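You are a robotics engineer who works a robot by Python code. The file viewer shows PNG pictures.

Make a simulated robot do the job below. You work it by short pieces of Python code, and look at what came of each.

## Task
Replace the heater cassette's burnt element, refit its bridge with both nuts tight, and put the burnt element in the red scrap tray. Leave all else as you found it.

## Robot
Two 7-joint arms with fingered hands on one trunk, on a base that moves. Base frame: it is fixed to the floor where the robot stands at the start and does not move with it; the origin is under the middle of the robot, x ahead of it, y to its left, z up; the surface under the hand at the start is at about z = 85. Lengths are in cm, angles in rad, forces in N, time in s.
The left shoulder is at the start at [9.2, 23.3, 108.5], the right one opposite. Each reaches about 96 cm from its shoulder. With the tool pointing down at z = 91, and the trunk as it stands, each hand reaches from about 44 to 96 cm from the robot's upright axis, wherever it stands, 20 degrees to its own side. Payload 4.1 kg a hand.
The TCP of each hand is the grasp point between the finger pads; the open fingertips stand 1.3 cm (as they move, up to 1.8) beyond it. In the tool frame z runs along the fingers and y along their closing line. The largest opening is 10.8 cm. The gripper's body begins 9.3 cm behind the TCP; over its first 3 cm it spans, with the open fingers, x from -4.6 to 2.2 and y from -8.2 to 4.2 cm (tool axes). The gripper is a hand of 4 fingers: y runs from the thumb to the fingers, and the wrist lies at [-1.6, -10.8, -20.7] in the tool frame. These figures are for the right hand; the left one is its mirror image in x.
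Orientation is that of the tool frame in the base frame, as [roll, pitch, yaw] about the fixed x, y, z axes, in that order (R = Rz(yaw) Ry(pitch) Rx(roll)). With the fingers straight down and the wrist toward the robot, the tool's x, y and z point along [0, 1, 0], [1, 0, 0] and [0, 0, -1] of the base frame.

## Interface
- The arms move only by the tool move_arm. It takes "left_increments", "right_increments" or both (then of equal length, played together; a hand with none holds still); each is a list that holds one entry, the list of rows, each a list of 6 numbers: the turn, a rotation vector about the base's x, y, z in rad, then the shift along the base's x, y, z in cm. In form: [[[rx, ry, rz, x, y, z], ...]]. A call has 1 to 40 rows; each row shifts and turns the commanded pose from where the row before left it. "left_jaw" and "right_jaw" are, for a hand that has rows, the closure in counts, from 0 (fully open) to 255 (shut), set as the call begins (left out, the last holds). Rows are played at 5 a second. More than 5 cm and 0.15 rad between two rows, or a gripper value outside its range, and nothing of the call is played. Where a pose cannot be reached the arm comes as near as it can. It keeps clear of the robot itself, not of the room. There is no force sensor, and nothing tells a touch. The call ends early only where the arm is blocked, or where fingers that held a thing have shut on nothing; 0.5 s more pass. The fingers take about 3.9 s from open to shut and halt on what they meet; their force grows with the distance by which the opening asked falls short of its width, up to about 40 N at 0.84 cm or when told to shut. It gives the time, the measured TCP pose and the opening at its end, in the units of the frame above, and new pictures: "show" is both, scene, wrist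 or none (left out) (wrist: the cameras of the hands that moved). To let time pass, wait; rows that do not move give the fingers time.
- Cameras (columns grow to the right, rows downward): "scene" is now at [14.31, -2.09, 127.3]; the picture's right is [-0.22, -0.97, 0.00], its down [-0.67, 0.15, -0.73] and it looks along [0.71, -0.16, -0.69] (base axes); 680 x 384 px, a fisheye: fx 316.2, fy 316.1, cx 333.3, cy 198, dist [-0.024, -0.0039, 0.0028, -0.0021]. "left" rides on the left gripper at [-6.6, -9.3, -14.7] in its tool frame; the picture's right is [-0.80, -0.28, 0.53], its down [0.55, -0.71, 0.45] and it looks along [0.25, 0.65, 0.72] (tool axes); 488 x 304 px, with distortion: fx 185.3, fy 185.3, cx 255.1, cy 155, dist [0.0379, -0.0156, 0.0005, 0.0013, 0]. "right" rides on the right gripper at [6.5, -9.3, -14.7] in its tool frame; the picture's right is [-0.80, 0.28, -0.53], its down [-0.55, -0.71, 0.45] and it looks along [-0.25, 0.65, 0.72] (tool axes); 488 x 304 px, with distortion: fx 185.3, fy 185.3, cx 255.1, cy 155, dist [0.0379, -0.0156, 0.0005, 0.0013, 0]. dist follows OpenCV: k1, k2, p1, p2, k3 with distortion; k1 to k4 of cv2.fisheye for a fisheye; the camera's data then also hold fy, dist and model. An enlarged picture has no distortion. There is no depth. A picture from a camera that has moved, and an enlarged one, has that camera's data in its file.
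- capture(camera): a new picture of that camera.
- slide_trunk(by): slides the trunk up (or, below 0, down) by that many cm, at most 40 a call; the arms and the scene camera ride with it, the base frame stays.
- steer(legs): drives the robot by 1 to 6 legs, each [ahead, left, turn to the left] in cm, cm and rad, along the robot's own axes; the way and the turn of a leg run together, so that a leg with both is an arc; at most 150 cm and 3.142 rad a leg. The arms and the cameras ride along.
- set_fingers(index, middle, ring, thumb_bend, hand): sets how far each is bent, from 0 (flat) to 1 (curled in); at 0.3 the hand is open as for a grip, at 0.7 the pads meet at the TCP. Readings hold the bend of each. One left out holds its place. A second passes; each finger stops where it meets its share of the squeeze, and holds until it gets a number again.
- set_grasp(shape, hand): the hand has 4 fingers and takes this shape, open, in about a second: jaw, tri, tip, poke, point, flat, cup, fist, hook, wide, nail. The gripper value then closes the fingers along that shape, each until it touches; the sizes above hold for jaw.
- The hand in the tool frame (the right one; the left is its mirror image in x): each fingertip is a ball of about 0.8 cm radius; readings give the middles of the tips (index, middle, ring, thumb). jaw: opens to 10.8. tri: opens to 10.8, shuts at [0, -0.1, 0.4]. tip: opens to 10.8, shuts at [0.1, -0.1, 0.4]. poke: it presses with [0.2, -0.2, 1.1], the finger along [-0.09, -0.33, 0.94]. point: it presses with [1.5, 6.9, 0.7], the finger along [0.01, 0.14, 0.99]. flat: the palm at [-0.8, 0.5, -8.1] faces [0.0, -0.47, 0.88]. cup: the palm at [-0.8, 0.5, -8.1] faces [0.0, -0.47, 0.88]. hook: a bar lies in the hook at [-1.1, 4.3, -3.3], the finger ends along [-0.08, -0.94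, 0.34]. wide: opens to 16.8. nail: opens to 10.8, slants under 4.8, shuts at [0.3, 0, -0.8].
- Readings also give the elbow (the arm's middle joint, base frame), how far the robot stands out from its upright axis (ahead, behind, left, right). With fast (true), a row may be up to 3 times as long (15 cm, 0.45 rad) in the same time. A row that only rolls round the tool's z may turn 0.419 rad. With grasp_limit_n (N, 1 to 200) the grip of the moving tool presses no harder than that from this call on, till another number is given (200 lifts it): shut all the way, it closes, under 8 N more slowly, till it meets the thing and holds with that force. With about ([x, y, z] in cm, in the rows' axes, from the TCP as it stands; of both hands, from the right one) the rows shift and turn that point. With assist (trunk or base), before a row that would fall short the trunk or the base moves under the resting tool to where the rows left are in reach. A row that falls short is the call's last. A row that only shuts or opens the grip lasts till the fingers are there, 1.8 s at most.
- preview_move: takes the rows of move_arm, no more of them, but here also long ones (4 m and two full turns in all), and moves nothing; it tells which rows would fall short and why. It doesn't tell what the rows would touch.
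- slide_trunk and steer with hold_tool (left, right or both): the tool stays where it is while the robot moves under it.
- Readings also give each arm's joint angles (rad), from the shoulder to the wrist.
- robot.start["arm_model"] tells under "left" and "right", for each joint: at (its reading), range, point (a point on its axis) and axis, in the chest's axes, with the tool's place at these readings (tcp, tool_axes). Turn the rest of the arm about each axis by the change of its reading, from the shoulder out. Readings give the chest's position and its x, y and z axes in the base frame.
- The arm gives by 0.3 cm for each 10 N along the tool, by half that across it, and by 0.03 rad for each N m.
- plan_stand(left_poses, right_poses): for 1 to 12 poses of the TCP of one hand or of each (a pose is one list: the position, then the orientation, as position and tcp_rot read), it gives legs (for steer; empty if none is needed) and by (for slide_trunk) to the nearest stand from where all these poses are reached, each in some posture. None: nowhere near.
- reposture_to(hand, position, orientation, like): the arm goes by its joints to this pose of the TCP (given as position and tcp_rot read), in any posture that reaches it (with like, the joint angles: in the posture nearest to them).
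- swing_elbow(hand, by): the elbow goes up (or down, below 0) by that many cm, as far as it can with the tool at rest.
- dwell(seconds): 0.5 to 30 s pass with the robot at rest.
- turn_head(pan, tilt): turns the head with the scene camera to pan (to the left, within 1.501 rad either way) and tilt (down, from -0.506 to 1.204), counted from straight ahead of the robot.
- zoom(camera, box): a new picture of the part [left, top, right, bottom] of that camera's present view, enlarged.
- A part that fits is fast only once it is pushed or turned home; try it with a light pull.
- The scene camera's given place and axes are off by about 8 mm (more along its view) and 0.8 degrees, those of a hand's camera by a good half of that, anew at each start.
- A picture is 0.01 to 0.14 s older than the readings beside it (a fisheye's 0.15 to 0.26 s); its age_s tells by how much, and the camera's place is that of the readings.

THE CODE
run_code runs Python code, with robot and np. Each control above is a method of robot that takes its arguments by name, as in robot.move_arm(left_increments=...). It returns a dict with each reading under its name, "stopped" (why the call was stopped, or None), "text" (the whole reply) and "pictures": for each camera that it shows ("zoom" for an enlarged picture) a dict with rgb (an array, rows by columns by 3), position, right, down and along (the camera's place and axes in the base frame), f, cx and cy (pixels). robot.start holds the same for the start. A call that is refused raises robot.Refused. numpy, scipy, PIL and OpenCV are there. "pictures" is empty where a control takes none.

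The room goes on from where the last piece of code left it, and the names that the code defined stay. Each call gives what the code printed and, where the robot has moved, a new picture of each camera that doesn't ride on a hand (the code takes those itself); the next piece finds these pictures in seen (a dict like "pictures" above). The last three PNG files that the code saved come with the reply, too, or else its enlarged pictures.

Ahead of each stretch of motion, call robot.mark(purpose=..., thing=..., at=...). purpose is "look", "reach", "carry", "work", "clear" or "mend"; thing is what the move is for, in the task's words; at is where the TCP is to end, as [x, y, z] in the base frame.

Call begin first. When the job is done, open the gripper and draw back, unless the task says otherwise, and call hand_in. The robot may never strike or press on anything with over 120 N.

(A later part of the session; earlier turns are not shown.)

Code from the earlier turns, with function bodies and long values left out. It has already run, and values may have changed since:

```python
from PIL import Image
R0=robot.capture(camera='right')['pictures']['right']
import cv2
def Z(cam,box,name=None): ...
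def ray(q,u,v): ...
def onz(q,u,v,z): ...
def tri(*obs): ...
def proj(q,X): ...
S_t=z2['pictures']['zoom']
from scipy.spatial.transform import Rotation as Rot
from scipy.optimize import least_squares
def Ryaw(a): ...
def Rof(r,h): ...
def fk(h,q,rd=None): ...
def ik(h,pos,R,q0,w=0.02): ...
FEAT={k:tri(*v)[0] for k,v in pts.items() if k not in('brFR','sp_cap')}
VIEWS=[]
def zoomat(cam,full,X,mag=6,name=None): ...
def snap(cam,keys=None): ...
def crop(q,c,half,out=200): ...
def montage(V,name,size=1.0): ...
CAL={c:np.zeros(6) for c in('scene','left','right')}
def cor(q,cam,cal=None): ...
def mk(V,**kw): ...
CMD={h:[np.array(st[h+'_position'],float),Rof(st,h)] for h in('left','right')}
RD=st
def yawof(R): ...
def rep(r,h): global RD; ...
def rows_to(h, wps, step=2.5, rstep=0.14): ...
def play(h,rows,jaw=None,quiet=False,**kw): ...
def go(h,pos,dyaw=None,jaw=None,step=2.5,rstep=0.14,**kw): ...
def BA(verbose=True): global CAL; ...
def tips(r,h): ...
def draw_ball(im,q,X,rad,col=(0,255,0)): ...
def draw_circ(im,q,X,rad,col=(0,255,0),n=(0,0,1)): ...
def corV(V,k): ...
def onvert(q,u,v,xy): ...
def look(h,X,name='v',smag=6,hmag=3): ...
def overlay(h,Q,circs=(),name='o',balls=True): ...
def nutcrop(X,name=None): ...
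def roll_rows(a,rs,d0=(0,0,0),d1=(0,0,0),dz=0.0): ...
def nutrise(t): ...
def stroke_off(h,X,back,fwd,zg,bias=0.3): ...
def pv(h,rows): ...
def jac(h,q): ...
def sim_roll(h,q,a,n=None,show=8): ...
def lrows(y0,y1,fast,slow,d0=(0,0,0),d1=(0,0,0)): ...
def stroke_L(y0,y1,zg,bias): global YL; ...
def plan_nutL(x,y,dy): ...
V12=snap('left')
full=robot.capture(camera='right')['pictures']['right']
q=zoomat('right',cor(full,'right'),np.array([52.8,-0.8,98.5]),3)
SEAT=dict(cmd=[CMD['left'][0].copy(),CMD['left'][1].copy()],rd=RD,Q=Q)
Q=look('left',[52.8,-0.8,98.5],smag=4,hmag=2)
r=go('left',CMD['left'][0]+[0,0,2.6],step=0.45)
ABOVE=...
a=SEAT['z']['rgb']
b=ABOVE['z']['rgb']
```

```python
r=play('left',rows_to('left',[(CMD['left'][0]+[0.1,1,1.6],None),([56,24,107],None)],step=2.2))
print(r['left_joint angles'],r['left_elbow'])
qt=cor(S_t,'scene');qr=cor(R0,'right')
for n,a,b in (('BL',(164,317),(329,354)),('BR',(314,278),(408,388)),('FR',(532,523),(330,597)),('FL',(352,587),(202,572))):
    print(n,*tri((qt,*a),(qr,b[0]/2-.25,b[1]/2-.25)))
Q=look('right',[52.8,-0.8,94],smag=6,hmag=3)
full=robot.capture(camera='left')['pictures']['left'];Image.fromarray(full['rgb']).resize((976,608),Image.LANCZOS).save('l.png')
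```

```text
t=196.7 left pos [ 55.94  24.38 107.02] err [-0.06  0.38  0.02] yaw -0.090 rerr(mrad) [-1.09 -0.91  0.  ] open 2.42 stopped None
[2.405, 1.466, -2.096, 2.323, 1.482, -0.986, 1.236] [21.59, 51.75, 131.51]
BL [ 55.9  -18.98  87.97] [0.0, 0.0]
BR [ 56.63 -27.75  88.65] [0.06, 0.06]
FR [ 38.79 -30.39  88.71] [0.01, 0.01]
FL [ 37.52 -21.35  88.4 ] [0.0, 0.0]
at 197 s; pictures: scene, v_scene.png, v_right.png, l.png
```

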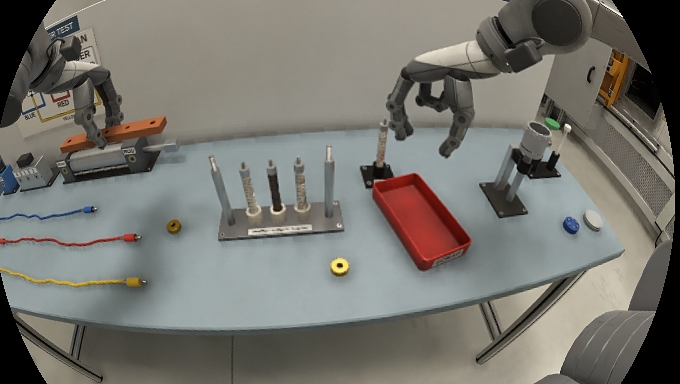

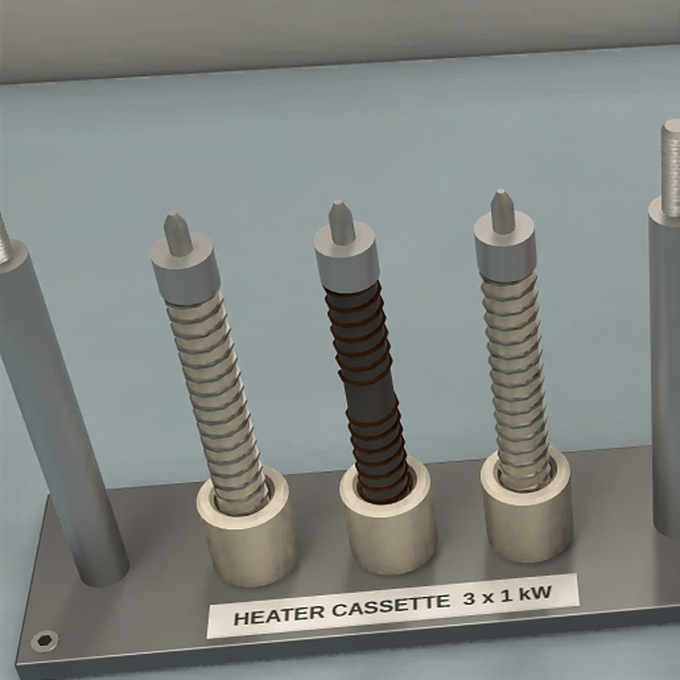

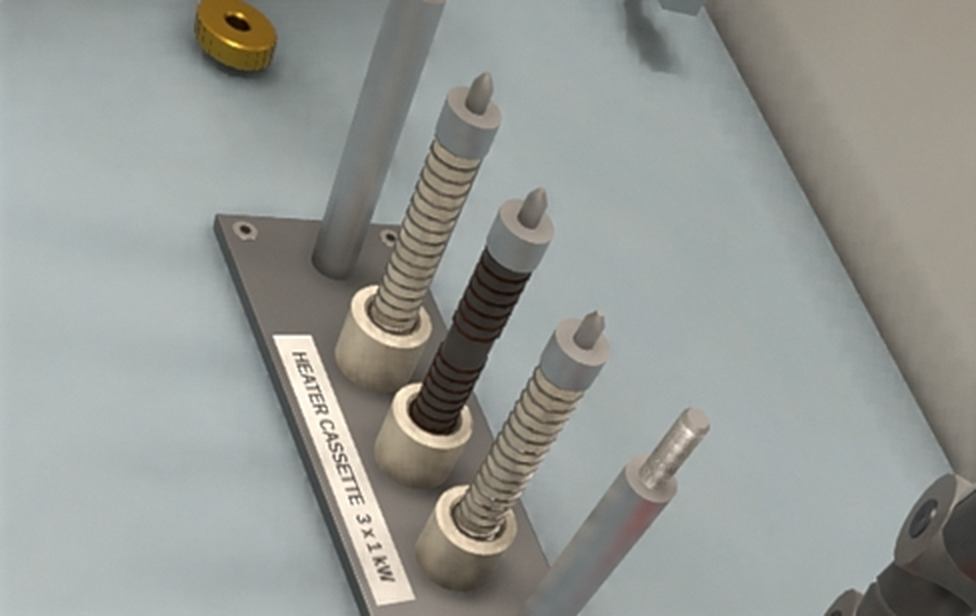

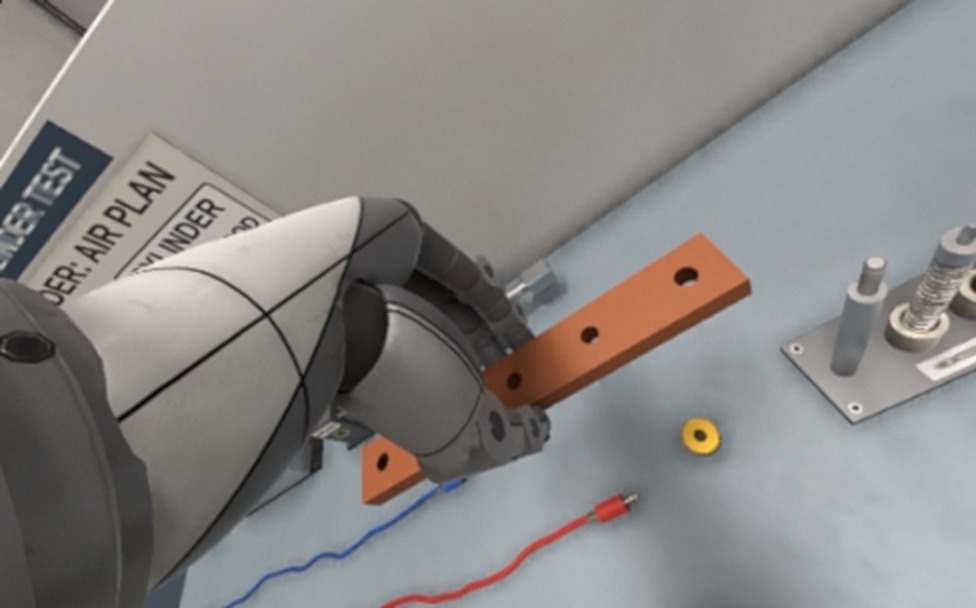

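```python
for n,a,b in (('tip1',(172.5,214),(486,74)),('tip2',(339,202),(541,190)),('tip3',(501,191),(599.5,313)),('cap2',(344,241),(527,220)),('sock2',(386,487),(433,418)),('sock1',(242,497),(391,316)),('sock3',(526,476),(476,522))):
    X,e=tri((Q['scene'],*a),(Q['right'],b[0]/2-.25,b[1]/2-.25));print(n,X,e)
def Rtool(yaw,lean=0): return Ryaw(yaw)@Rot.from_rotvec([0,lean,0]).as_matrix()
def path(h,wps,step=2.5,rstep=0.14,start=None):
    p,R=start if start is not None else CMD[h];p=np.array(p,float);rows=[]
    for pos,Rn in wps:
        Rn=R if Rn is None else Rn
        rv=Rot.from_matrix(Rn@R.T).as_rotvec();d=np.array(pos,float)-p
        n=max(1,int(np.ceil(max(np.linalg.norm(d)/step,np.linalg.norm(rv)/rstep)-1e-9)))
        rows+=[[*(rv/n),*(d/n)]]*n;p=np.array(pos,float);R=Rn
    return rows
YT=-np.pi/2+0.135
print(Rtool(YT,0.55))
for lean in (0.5,0.6,0.7):
    wps=[([52.8,-3,104],Rtool(-0.09)),([52.8,-0.8,96.4],None),([52.8,-0.8,102],None),([46,-1,103.5],None),([46,-12,104],Rtool(-0.8,lean/2)),([48,-24.6,100],Rtool(YT,lean)),([47.7,-24.6,94.6],None),([44.5,-25,90.5],Rtool(YT,lean*.65)),([43.4,-25.1,87],Rtool(YT,0.2))]
    rows=path('right',wps,step=6,rstep=0.3);print(lean,len(rows));pv('right',rows)
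```

```text
tip1 [53.05  3.25 98.97] [0.03, 0.03]
tip2 [52.65 -0.94 99.01] [0.03, 0.03]
tip3 [52.29 -5.07 99.  ] [0.03, 0.03]
cap2 [52.7  -0.89 97.76] [0.01, 0.01]
sock2 [52.76 -0.93 88.36] [0.0, 0.0]
sock1 [53.11  3.27 88.47] [0.0, 0.0]
sock3 [52.35 -5.09 88.37] [0.0, 0.0]
[[ 0.84  0.13  0.52]
 [ 0.11 -0.99  0.07]
 [ 0.52  0.   -0.85]]
0.5 18
every row is in reach
0.6 18
every row is in reach
0.7 18
every row is in reach
at 197 s; pictures: scene
```

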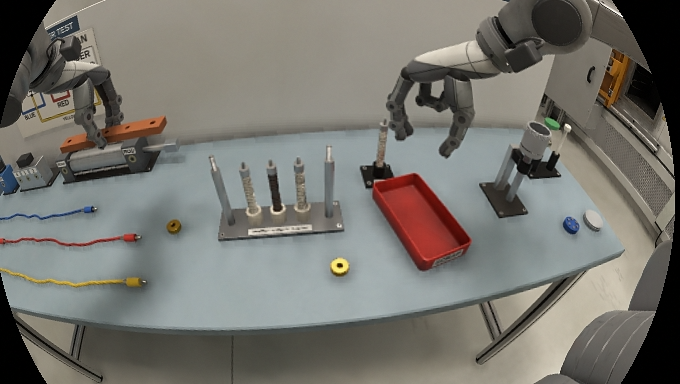

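```python
robot.mark(purpose='reach',thing='burnt element',at=[52.8,-0.85,96.5])
for k in('h1','h2','h3'): FEAT.pop(k,None)
for V in VIEWS:
    for k in('h1','h2','h3'): V['obs'].pop(k,None);V['z'].pop(k,None)
r=play('right',path('right',[([51.5,-4,104.5],Rtool(-0.02)),([52.88,-0.92,102.5],Rtool(-0.09)),([52.88,-0.92,100.5],None)]),jaw=165)
print(r['right_joint angles'],r['right_elbow'],r['right_fingertips'])
def autodet(V):
    montage(V,None)
    for k,q in V['z'].items():
        if 'scr' not in k or k in V['obs']: continue
        c,s=V['tile'][k];t,_=crop(q,c,100/s);g=cv2.GaussianBlur(cv2.cvtColor(t,cv2.COLOR_RGB2GRAY),(0,0),1.5).astype(float)
        best=None
        for th in np.arange(30,200,6):
            n,lab,stt,cen=cv2.connectedComponentsWithStats((g<th).astype(np.uint8))
            for i in range(1,n):
                x,y,w,hh,a=stt[i]
                if 500<a<2600 and max(w,hh)<75 and a/(w*hh)>0.55 and np.linalg.norm(cen[i]-100)<50:
                    m=(lab==i).astype(np.uint8);ring=(cv2.dilate(m,np.ones((21,21),np.uint8))-cv2.dilate(m,np.ones((11,11),np.uint8)))>0
                    lo=np.median(g[m>0]);hi=np.percentile(g[ring],25)
                    if hi-lo>35:
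                        sc=abs(th-(lo+hi)/2)
                        if best is None or sc<best[0]: best=(sc,cen[i])
        if best: V['obs'][k]=c+(best[1]-100)/s
def pnp(V,sp=0.12,sr=0.003):
    def f(n):
        res=[]
        for k,uv in V['obs'].items():
            q=cor(V['z'][k],V['cam'],{V['cam']:CAL[V['cam']]+n});o,d=ray(q,*uv);w=FEAT[k]-o
            res+=list(np.cross(d,w/np.linalg.norm(w))/0.0008)
        return np.r_[res,n[:3]/sp,n[3:]/sr]
    s=least_squares(f,np.zeros(6),x_scale='jac');V['n']=s.x
    q=V['full'];A=np.array([q['right'],q['down'],q['along']]).T
    print(V['cam'],list(V['obs']),'cost %.1f'%s.cost,'dpos',A@s.x[:3],'drot',A@s.x[3:]*1000)
    return s.x
def fix(cam):
    V=snap(cam);autodet(V);pnp(V);return V
def corN(q,V): return cor(q,V['cam'],{V['cam']:CAL[V['cam']]+V['n']})
def truetcp(V,r,h):
    a=cor(V['full'],h);b=corN(V['full'],V);A=np.array([a['right'],a['down'],a['along']]).T;B=np.array([b['right'],b['down'],b['along']]).T
    M=B@np.linalg.inv(A);return b['position']+M@(np.array(r[h+'_position'])-a['position']),M@Rof(r,h)
V=fix('right');print(truetcp(V,r,'right')[0]);montage(V,'m')
Q=look('right',[52.8,-0.8,97],smag=6,hmag=3)
```

```text
t=200.1 right pos [ 53.03  -0.69 100.55] err [0.15 0.23 0.05] yaw -0.088 rerr(mrad) [ 2.76 -2.85  2.2 ] open 3.7 stopped None
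[2.203, 0.805, -1.721, 1.918, -1.623, 1.239, -1.47] [37.24, -32.02, 134.23] [[0.84, 2.65, 0.4], [-0.99, 2.73, 0.33], [-2.73, -0.76, -6.01], [-0.23, -2.72, 0.32]]
right ['scrFR', 'scrFL'] cost 1.3 dpos [-0.07 -0.11 -0.09] drot [-1.8  1.6  0.5]
[ 52.94  -0.83 100.46]
at 200 s; pictures: scene, m.png, v_scene.png, v_right.png
```

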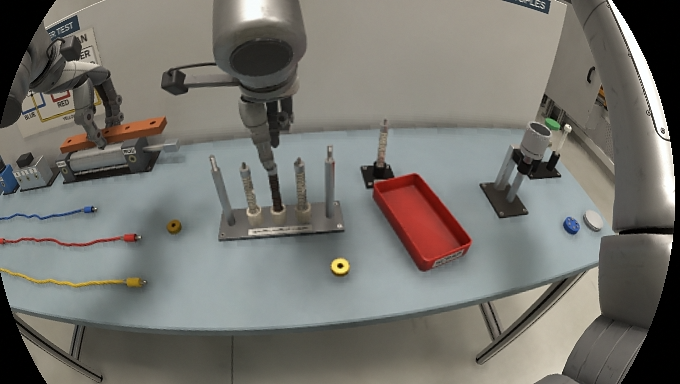

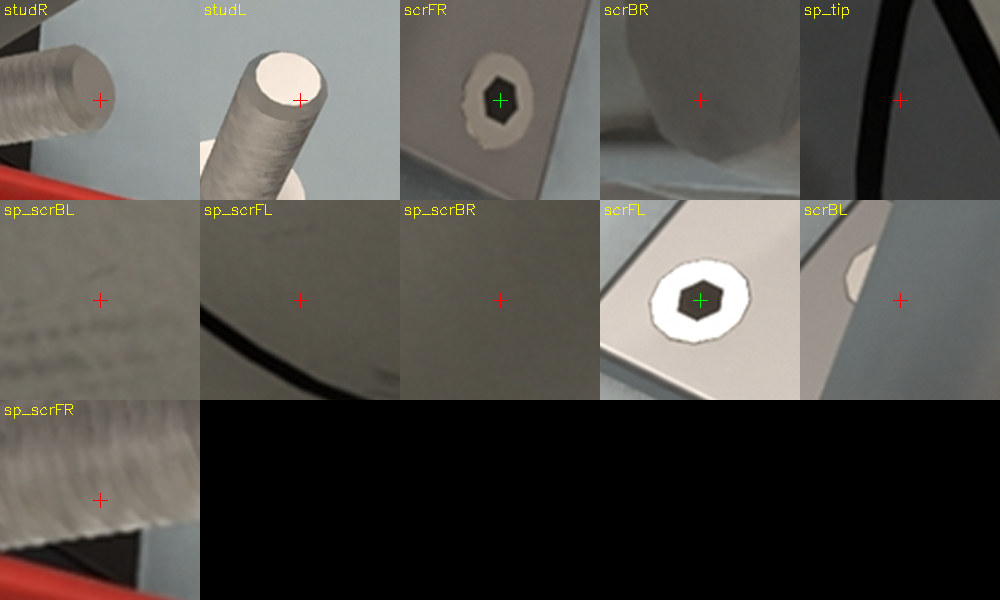

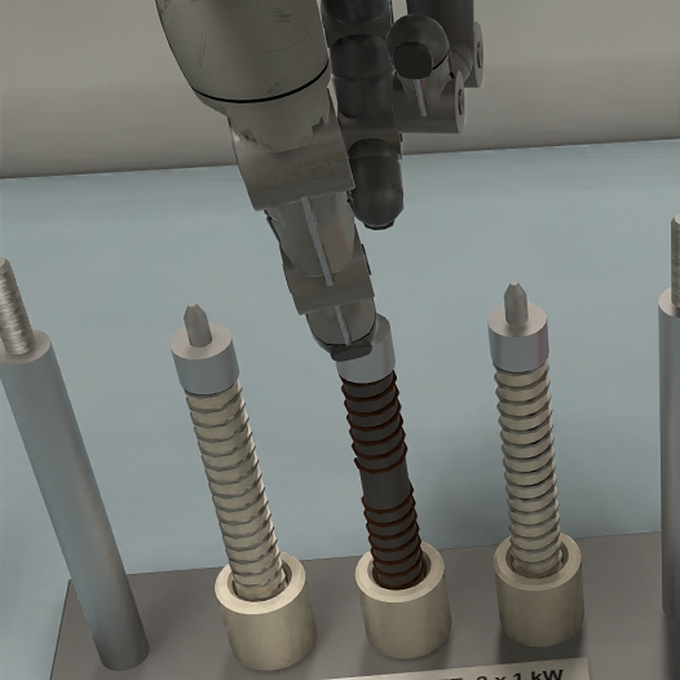

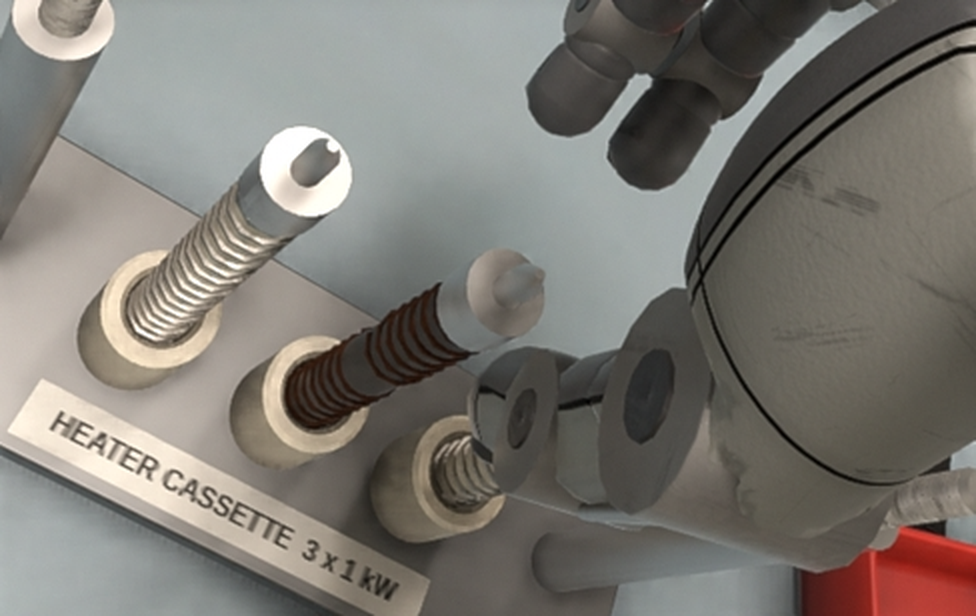

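```python
r=go('right',[52.62,-0.92,96.5],step=1.0)
r=play('right',[[0]*6],jaw=255,grasp_limit_n=14)
print(r['right_fingertips'])
Q=look('right',[52.8,-0.8,95],smag=6,hmag=3)
```

```text
t=201.6 right pos [52.65 -0.94 96.51] err [ 0.03 -0.02  0.01] yaw -0.088 rerr(mrad) [ 2.76 -2.85  2.2 ] open 3.7 stopped None
t=203.7 right pos [52.66 -0.95 96.53] err [ 0.04 -0.03  0.03] yaw -0.088 rerr(mrad) [ 2.76 -2.85  2.2 ] open 0.88 stopped None
[[0.92, 1.14, 0.32], [-0.93, 1.04, 0.52], [-2.72, -0.74, -6.41], [-0.01, -1.37, 0.23]]
at 204 s; pictures: scene, v_scene.png, v_right.png
```

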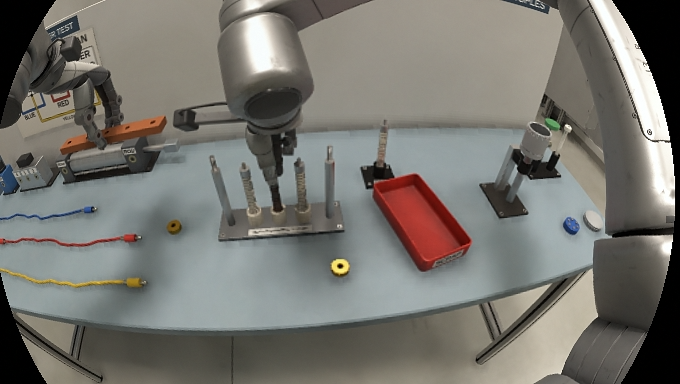

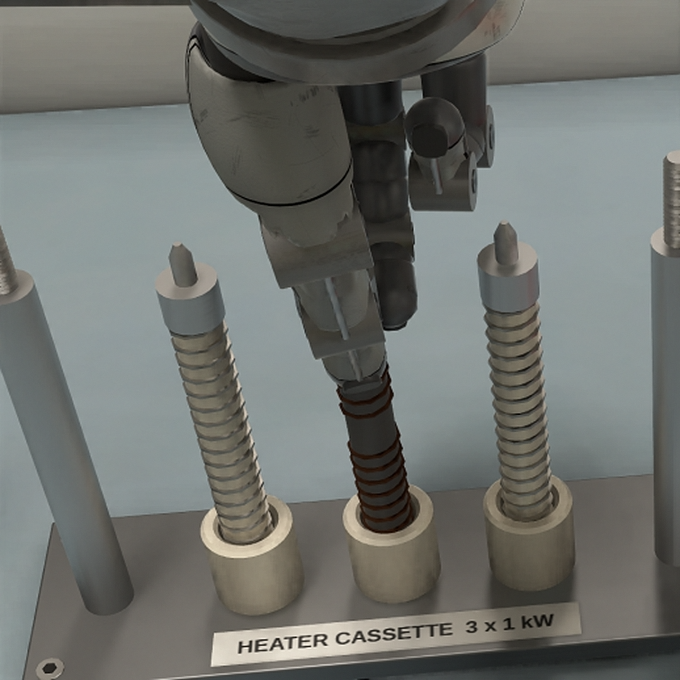

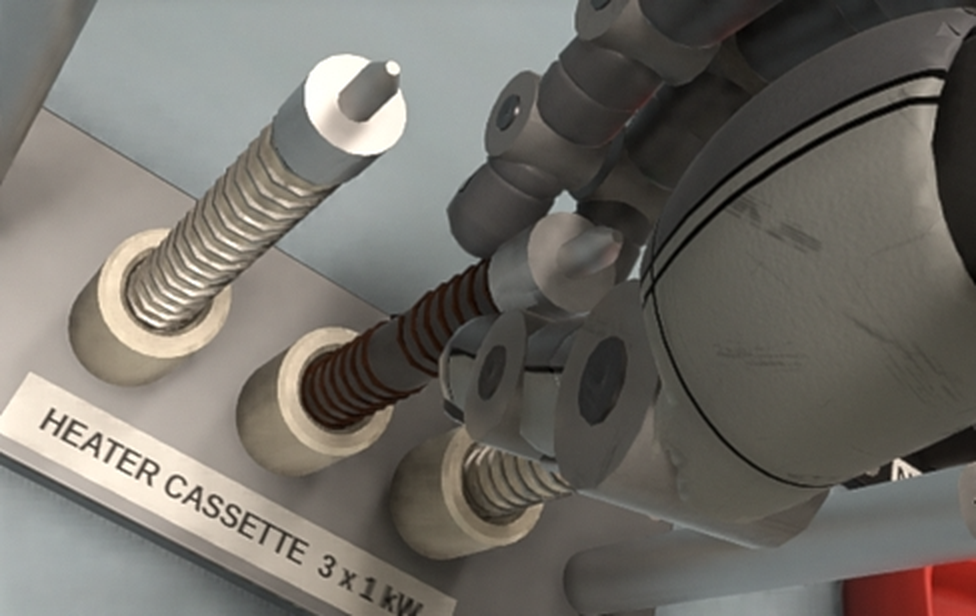

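```python
B0=dict(cmd=CMD['right'][0].copy(),z=Z('right',[165,160,327,261]))
robot.mark(purpose='carry',thing='burnt element',at=[43.4,-25.1,87])
r=go('right',CMD['right'][0]+[0,0,1.0],step=0.35)
B1=Z('right',[165,160,327,261])
if abs(r['right_position'][2]-CMD['right'][0][2])<0.25:
    r=go('right',CMD['right'][0]+[0,0,3.5],step=0.7)
print(r['right_fingertips'])
B2=Z('right',[165,160,327,261])
Q=look('right',[52.8,-0.8,95],smag=6,hmag=3)
Image.fromarray(np.vstack([B0['z']['rgb'],B1['rgb'],B2['rgb']])).save('cmp.png')
```

```text
t=204.8 right pos [52.69 -0.89 97.62] err [0.07 0.03 0.12] yaw -0.088 rerr(mrad) [ 2.76 -2.85  2.2 ] open 0.8 stopped None
t=206.3 right pos [ 52.56  -0.86 101.08] err [-0.06  0.06  0.08] yaw -0.088 rerr(mrad) [ 2.76 -2.85  2.2 ] open 0.7 stopped None
[[0.91, 1.15, 0.37], [-1.01, 0.86, 0.41], [-2.69, -0.38, -7.09], [0.08, -1.28, 0.3]]
at 206 s; pictures: scene, v_scene.png, v_right.png, cmp.png
```

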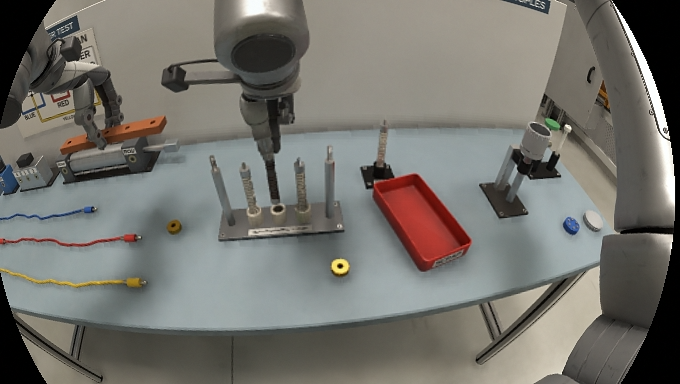

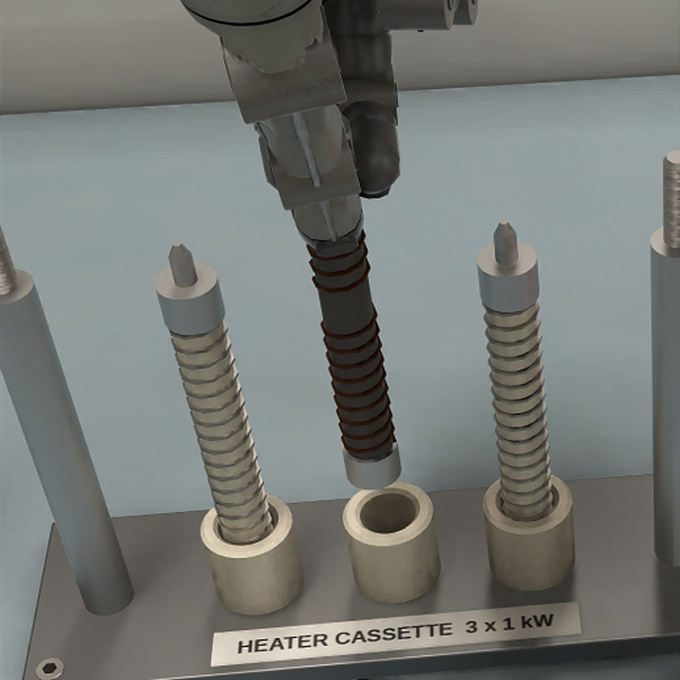

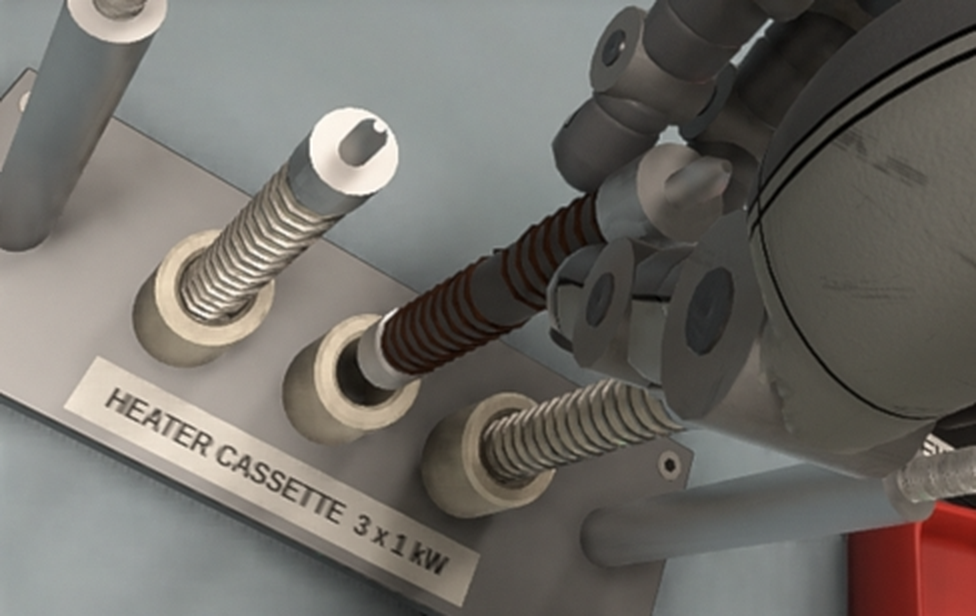

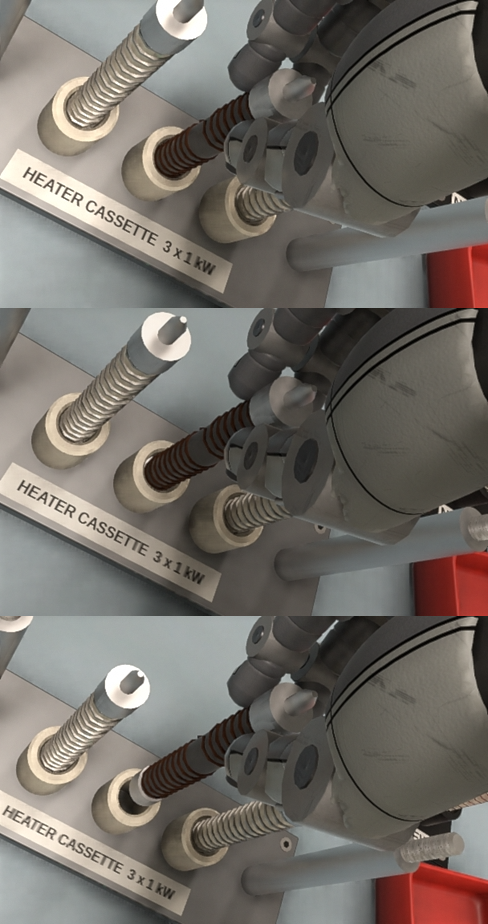

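```python
SOCKQ=Q
u=np.array([np.cos(.135),np.sin(.135),0]);END=np.array([47.2,-24.7,85.3])+6.4*u
def laypose(th,lean):
    R=Rtool(YT,lean);piv=END-10.3*np.sin(th)*u+[0,0,0.8*np.sin(th)+10.3*np.cos(th)]
    return piv-0.35*R[:,2],R
p,R=laypose(0.7,0.7);print(p)
rows=path('right',[([47,-1.3,102.5],None),([45.5,-14,102.5],Rtool(-0.8,0.1)),([46.3,-23.5,100],Rtool(YT,0.6)),(p+[0,0,1.2],R)],step=2.2,rstep=0.12)
r=play('right',rows,grasp_limit_n=7)
print(r['right_fingertips'],r['right_joint angles'],r['right_elbow'])
Q=look('right',[49,-24.5,89],smag=4,hmag=2)
```

```text
[ 46.74 -24.76  93.96]
t=210.6 right pos [ 46.72 -24.78  95.24] err [-0.02 -0.02  0.08] yaw -1.429 rerr(mrad) [-7.27 -1.02  3.82] open 0.74 stopped None
[[0.94, 1.09, 0.42], [-1.01, 0.86, 0.41], [-2.69, -0.38, -7.09], [0.03, -1.44, 0.3]] [2.211, 1.014, -2.039, 2.506, -1.906, 1.63, 0.37] [34.34, -39.73, 132.8]
at 211 s; pictures: scene, v_scene.png, v_right.png
```

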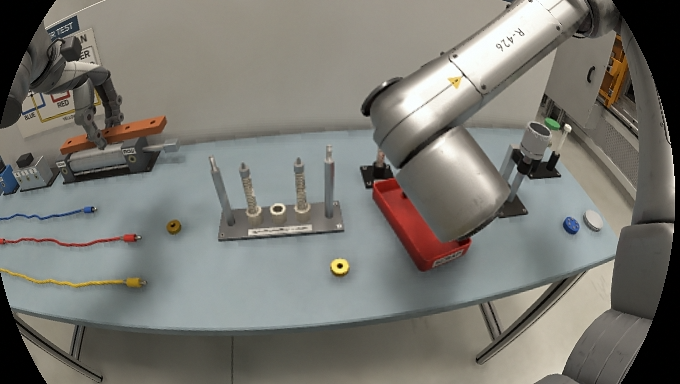

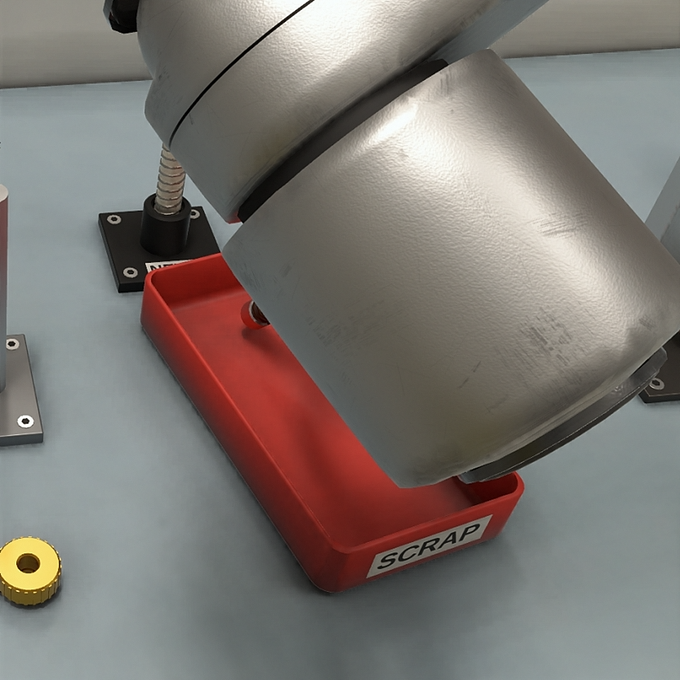

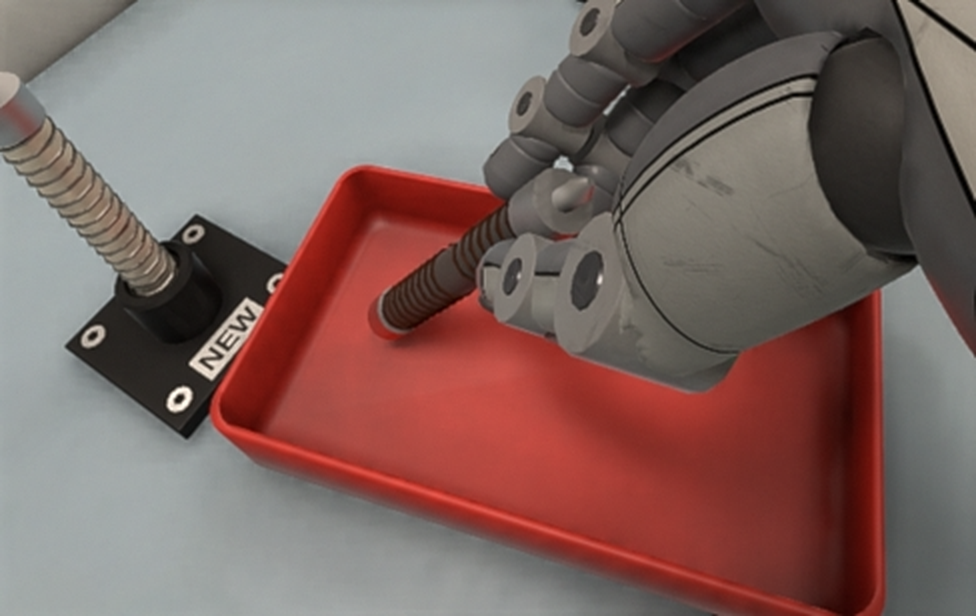

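```python
print(tri((Q['scene'],256,314),(Q['right'],194,158)))
n_=np.array([-u[1],u[0],0]);C=np.array([47.2,-24.7,88.4])
for nm,q,uv in (('left rim',Q['right'],(250,251)),('left rim',Q['right'],(350,283.5)),('right rim',Q['right'],(215,89.5)),('far',Q['right'],(141,144)),('near',Q['right'],(439.5,220)),('left rim s',Q['scene'],(240,420)),('near s',Q['scene'],(430,526)),('right s',Q['scene'],(520,480))):
    X=onz(q,*uv,88.4)-C;print(nm,round(X@u,2),round(X@n_,2))
ths=np.linspace(0.7,1.52,12);leans=np.interp(ths,[0.7,1.1,1.52],[0.7,0.45,0.15])
wps=[laypose(t,l) for t,l in zip(ths,leans)]
print([w[0] for w in wps][-1]);rows=path('right',wps,step=1.0);print(len(rows));pv('right',rows);None
```

```text
(array([ 52.78, -23.9 ,  87.15]), [0.07, 0.07])
left rim -0.13 4.64
left rim -5.4 4.66
right rim 5.88 -4.72
far 9.07 0.57
near -9.53 0.5
left rim s -1.5 5.08
near s -9.45 0.36
right s -8.73 -4.87
[ 43.3  -25.23  86.97]
13
every row is in reach
at 211 s; pictures: scene
```

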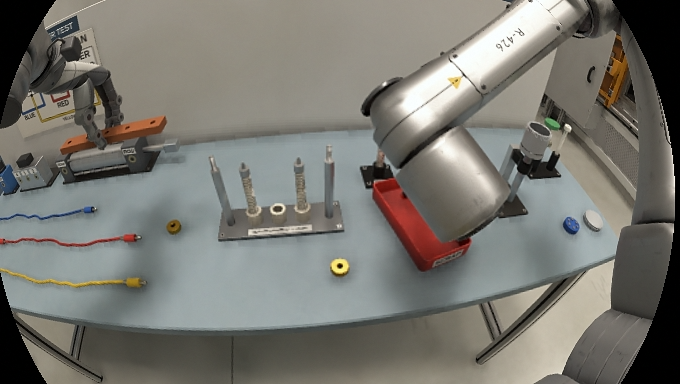

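```python
wps=[(p+0.2*n_,R) for p,R in wps]
r=play('right',path('right',wps[:8],step=1.0),grasp_limit_n=5)
print(r['right_fingertips'],r['right_joint angles'],r['right_elbow'])
Q=look('right',[47,-24.5,88],smag=4,hmag=2)
```

```text
t=213.7 right pos [ 43.77 -24.96  89.97] err [-0.03 -0.    0.07] yaw -1.437 rerr(mrad) [-5.31  0.27 -1.98] open 0.81 stopped None
[[0.99, 1.08, 0.38], [-1.04, 1.01, 0.44], [-2.64, -0.57, -6.94], [-0.03, -1.57, 0.43]] [2.129, 1.0, -2.063, 2.41, -1.731, 1.541, 0.12] [35.84, -40.08, 130.8]
at 214 s; pictures: scene, v_scene.png, v_right.png
```

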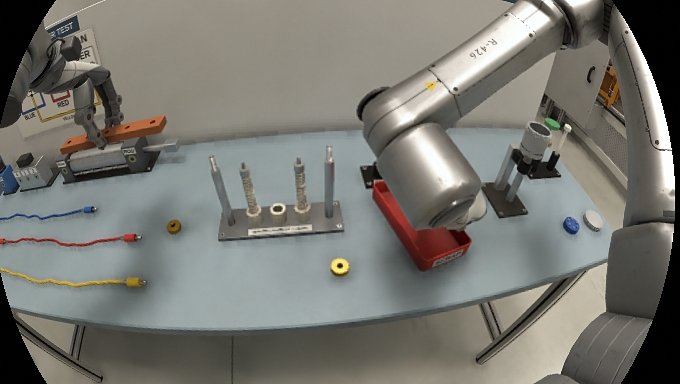

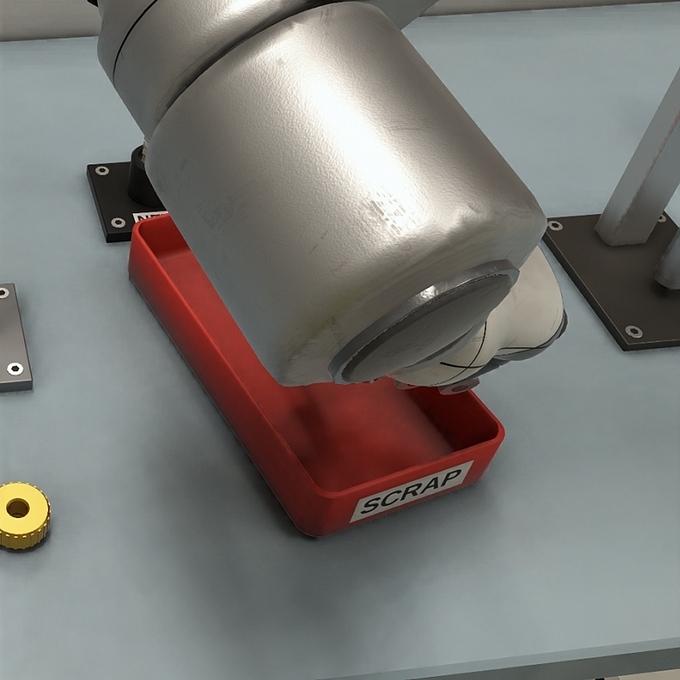

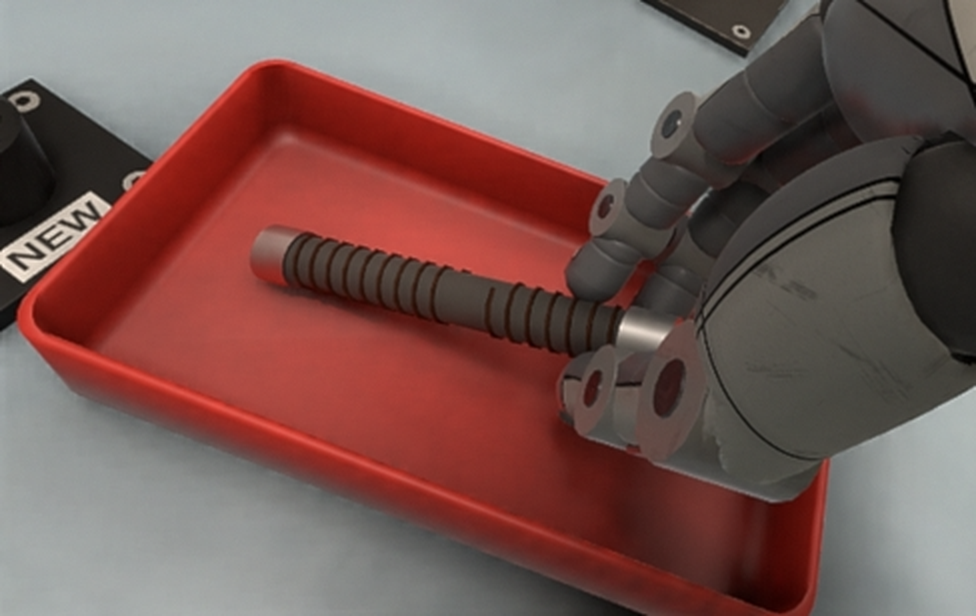

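```python
r=play('right',path('right',wps[8:],step=1.0))
robot.mark(purpose='clear',thing='burnt element',at=[43.3,-25,93])
r=play('right',[[0]*6],jaw=200)
print(r['right_fingertips'])
Q=look('right',[47,-24.5,87],smag=4,hmag=2)
```

```text
t=215.0 right pos [ 43.19 -24.96  87.05] err [-0.08  0.07  0.08] yaw -1.433 rerr(mrad) [-5.21 -2.73  2.16] open 0.85 stopped None
t=216.5 right pos [ 43.17 -24.95  87.07] err [-0.1   0.08  0.1 ] yaw -1.432 rerr(mrad) [-3.25 -2.47  3.46] open 2.23 stopped None
[[0.94, 1.83, 0.36], [-1.02, 1.93, 0.52], [-2.72, -0.73, -6.05], [-0.06, -2.1, 0.29]]
at 216 s; pictures: scene, v_scene.png, v_right.png
```

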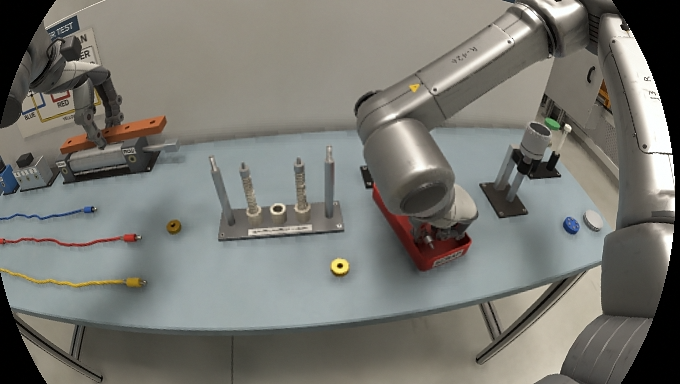

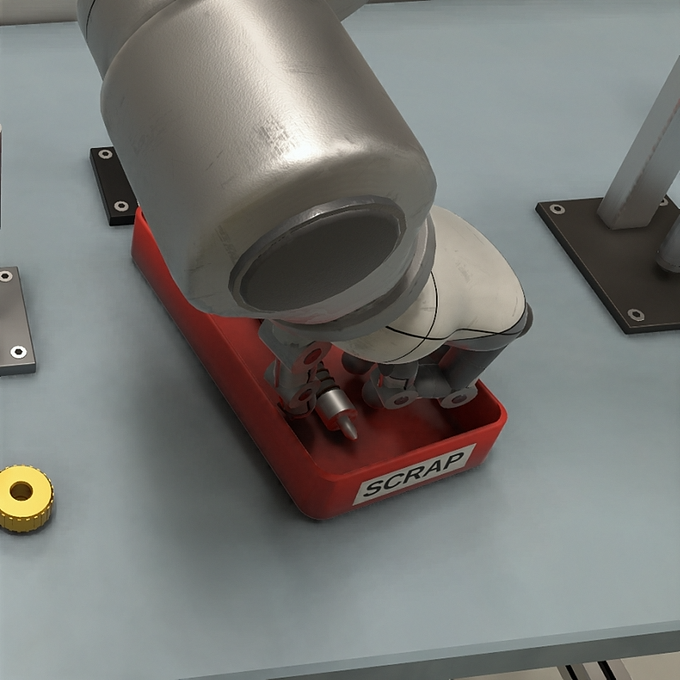

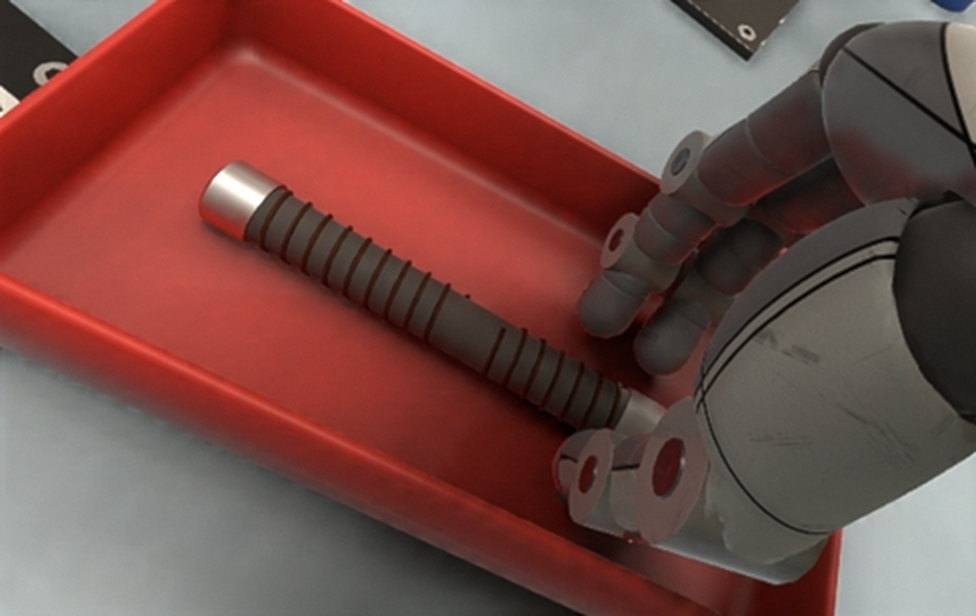

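```python
r=play('right',path('right',[(CMD['right'][0]+[0,0,4],None)],step=1.5))
robot.mark(purpose='reach',thing='new element',at=[60.8,-21.65,96.5])
r=play('right',path('right',[([46,-24.5,97],Rtool(-1.25)),([53,-23,102.5],Rtool(-0.65)),([60.8,-21.68,102.7],Rtool(-0.09)),([60.8,-21.68,100.3],None)]),jaw=165)
print(r['right_joint angles'],r['right_elbow'],r['right_fingertips'])
V=fix('right');print(truetcp(V,r,'right')[0]);montage(V,'m')
Q=look('right',[60.9,-21.6,95],smag=6,hmag=3)
```

```text
t=217.6 right pos [ 43.16 -25.18  91.07] err [-0.11 -0.15  0.1 ] yaw -1.432 rerr(mrad) [-3.25 -2.47  3.46] open 2.23 stopped None
t=220.8 right pos [ 60.48 -21.69 100.28] err [-0.32 -0.01 -0.02] yaw -0.087 rerr(mrad) [2.04 0.41 3.2 ] open 3.56 stopped None
[2.101, 1.276, -1.881, 1.88, -1.653, 1.047, -1.99] [29.58, -48.3, 129.6] [[1.04, 2.65, 0.37], [-1.04, 2.63, 0.47], [-2.72, -0.73, -6.05], [-0.25, -2.61, 0.3]]
right ['scrFR', 'scrBR', 'sp_scrBL', 'sp_scrFL', 'sp_scrFR'] cost 0.1 dpos [-0.01 -0.03  0.01] drot [-0.73 -0.01  0.68]
[ 60.48 -21.73 100.3 ]
at 221 s; pictures: scene, m.png, v_scene.png, v_right.png
```

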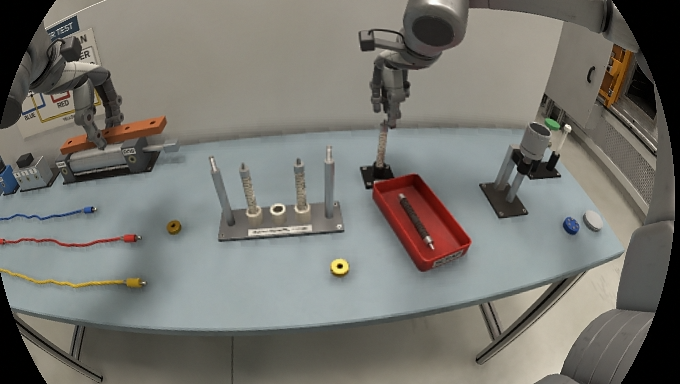

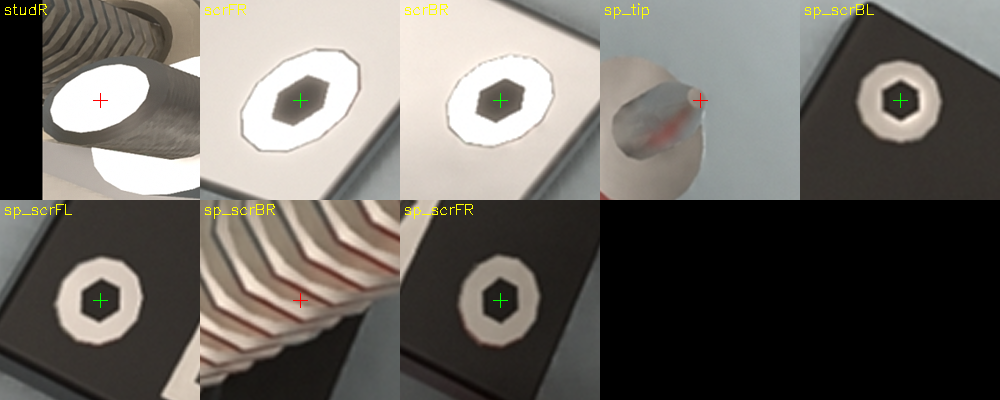

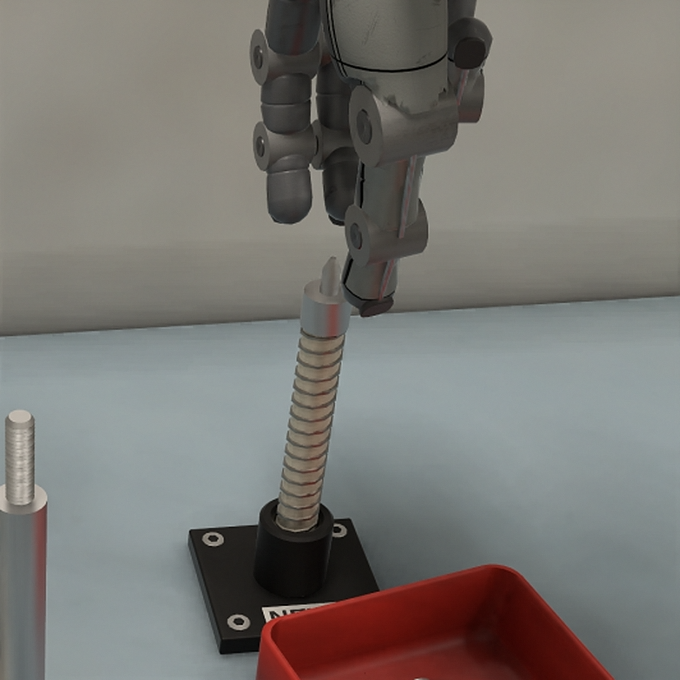

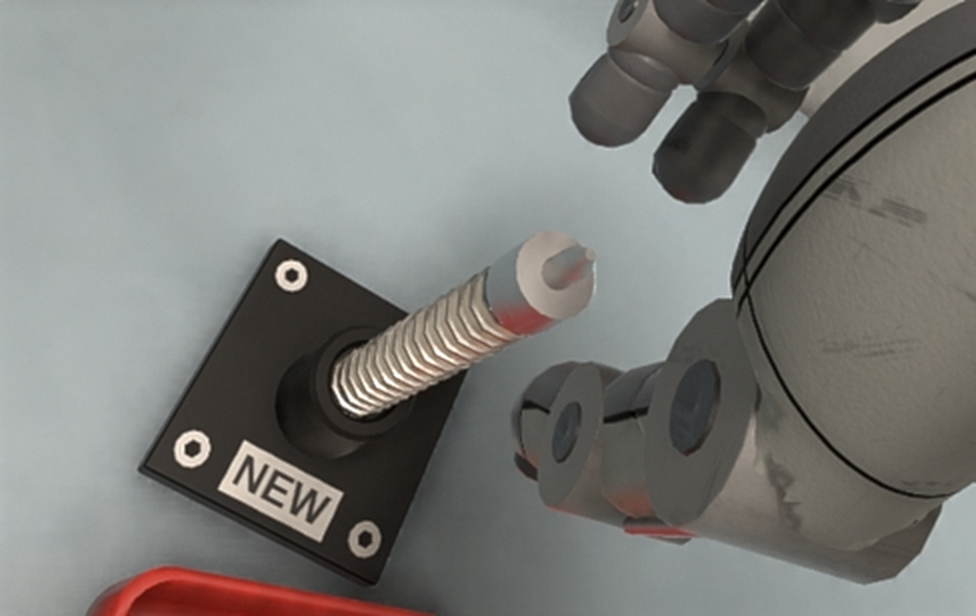

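```python
r=go('right',[61.02,-21.64,96.5],step=1.0)
r=play('right',[[0]*6],jaw=255,grasp_limit_n=10)
print(r['right_fingertips'])
N0=Z('right',[165,160,327,261])
assert 0.5<r['right_opening']<1.5
robot.mark(purpose='carry',thing='new element',at=[52.65,-0.9,96.5])
r=go('right',CMD['right'][0]+[0,0,4.2],step=0.6)
N1=Z('right',[165,160,327,261])
Q=look('right',[60.9,-21.6,95],smag=6,hmag=3)
Image.fromarray(np.vstack([N0['rgb'],N1['rgb'],B2['rgb']])).save('cmp.png')
```

```text
t=222.3 right pos [ 60.97 -21.5   96.38] err [-0.05  0.14 -0.12] yaw -0.087 rerr(mrad) [3.13 1.32 3.21] open 3.56 stopped None
t=225.1 right pos [ 60.89 -21.51  96.55] err [-0.13  0.13  0.05] yaw -0.087 rerr(mrad) [3.04 0.33 3.2 ] open 0.77 stopped None
[[1.02, 0.76, 0.43], [-0.94, 1.22, 0.42], [-2.69, -0.45, -7.06], [0.05, -1.38, 0.31]]
t=227.0 right pos [ 60.94 -21.47 100.7 ] err [-0.08  0.17  0.  ] yaw -0.088 rerr(mrad) [3.04 0.32 2.2 ] open 0.78 stopped None
at 227 s; pictures: scene, v_scene.png, v_right.png, cmp.png
```

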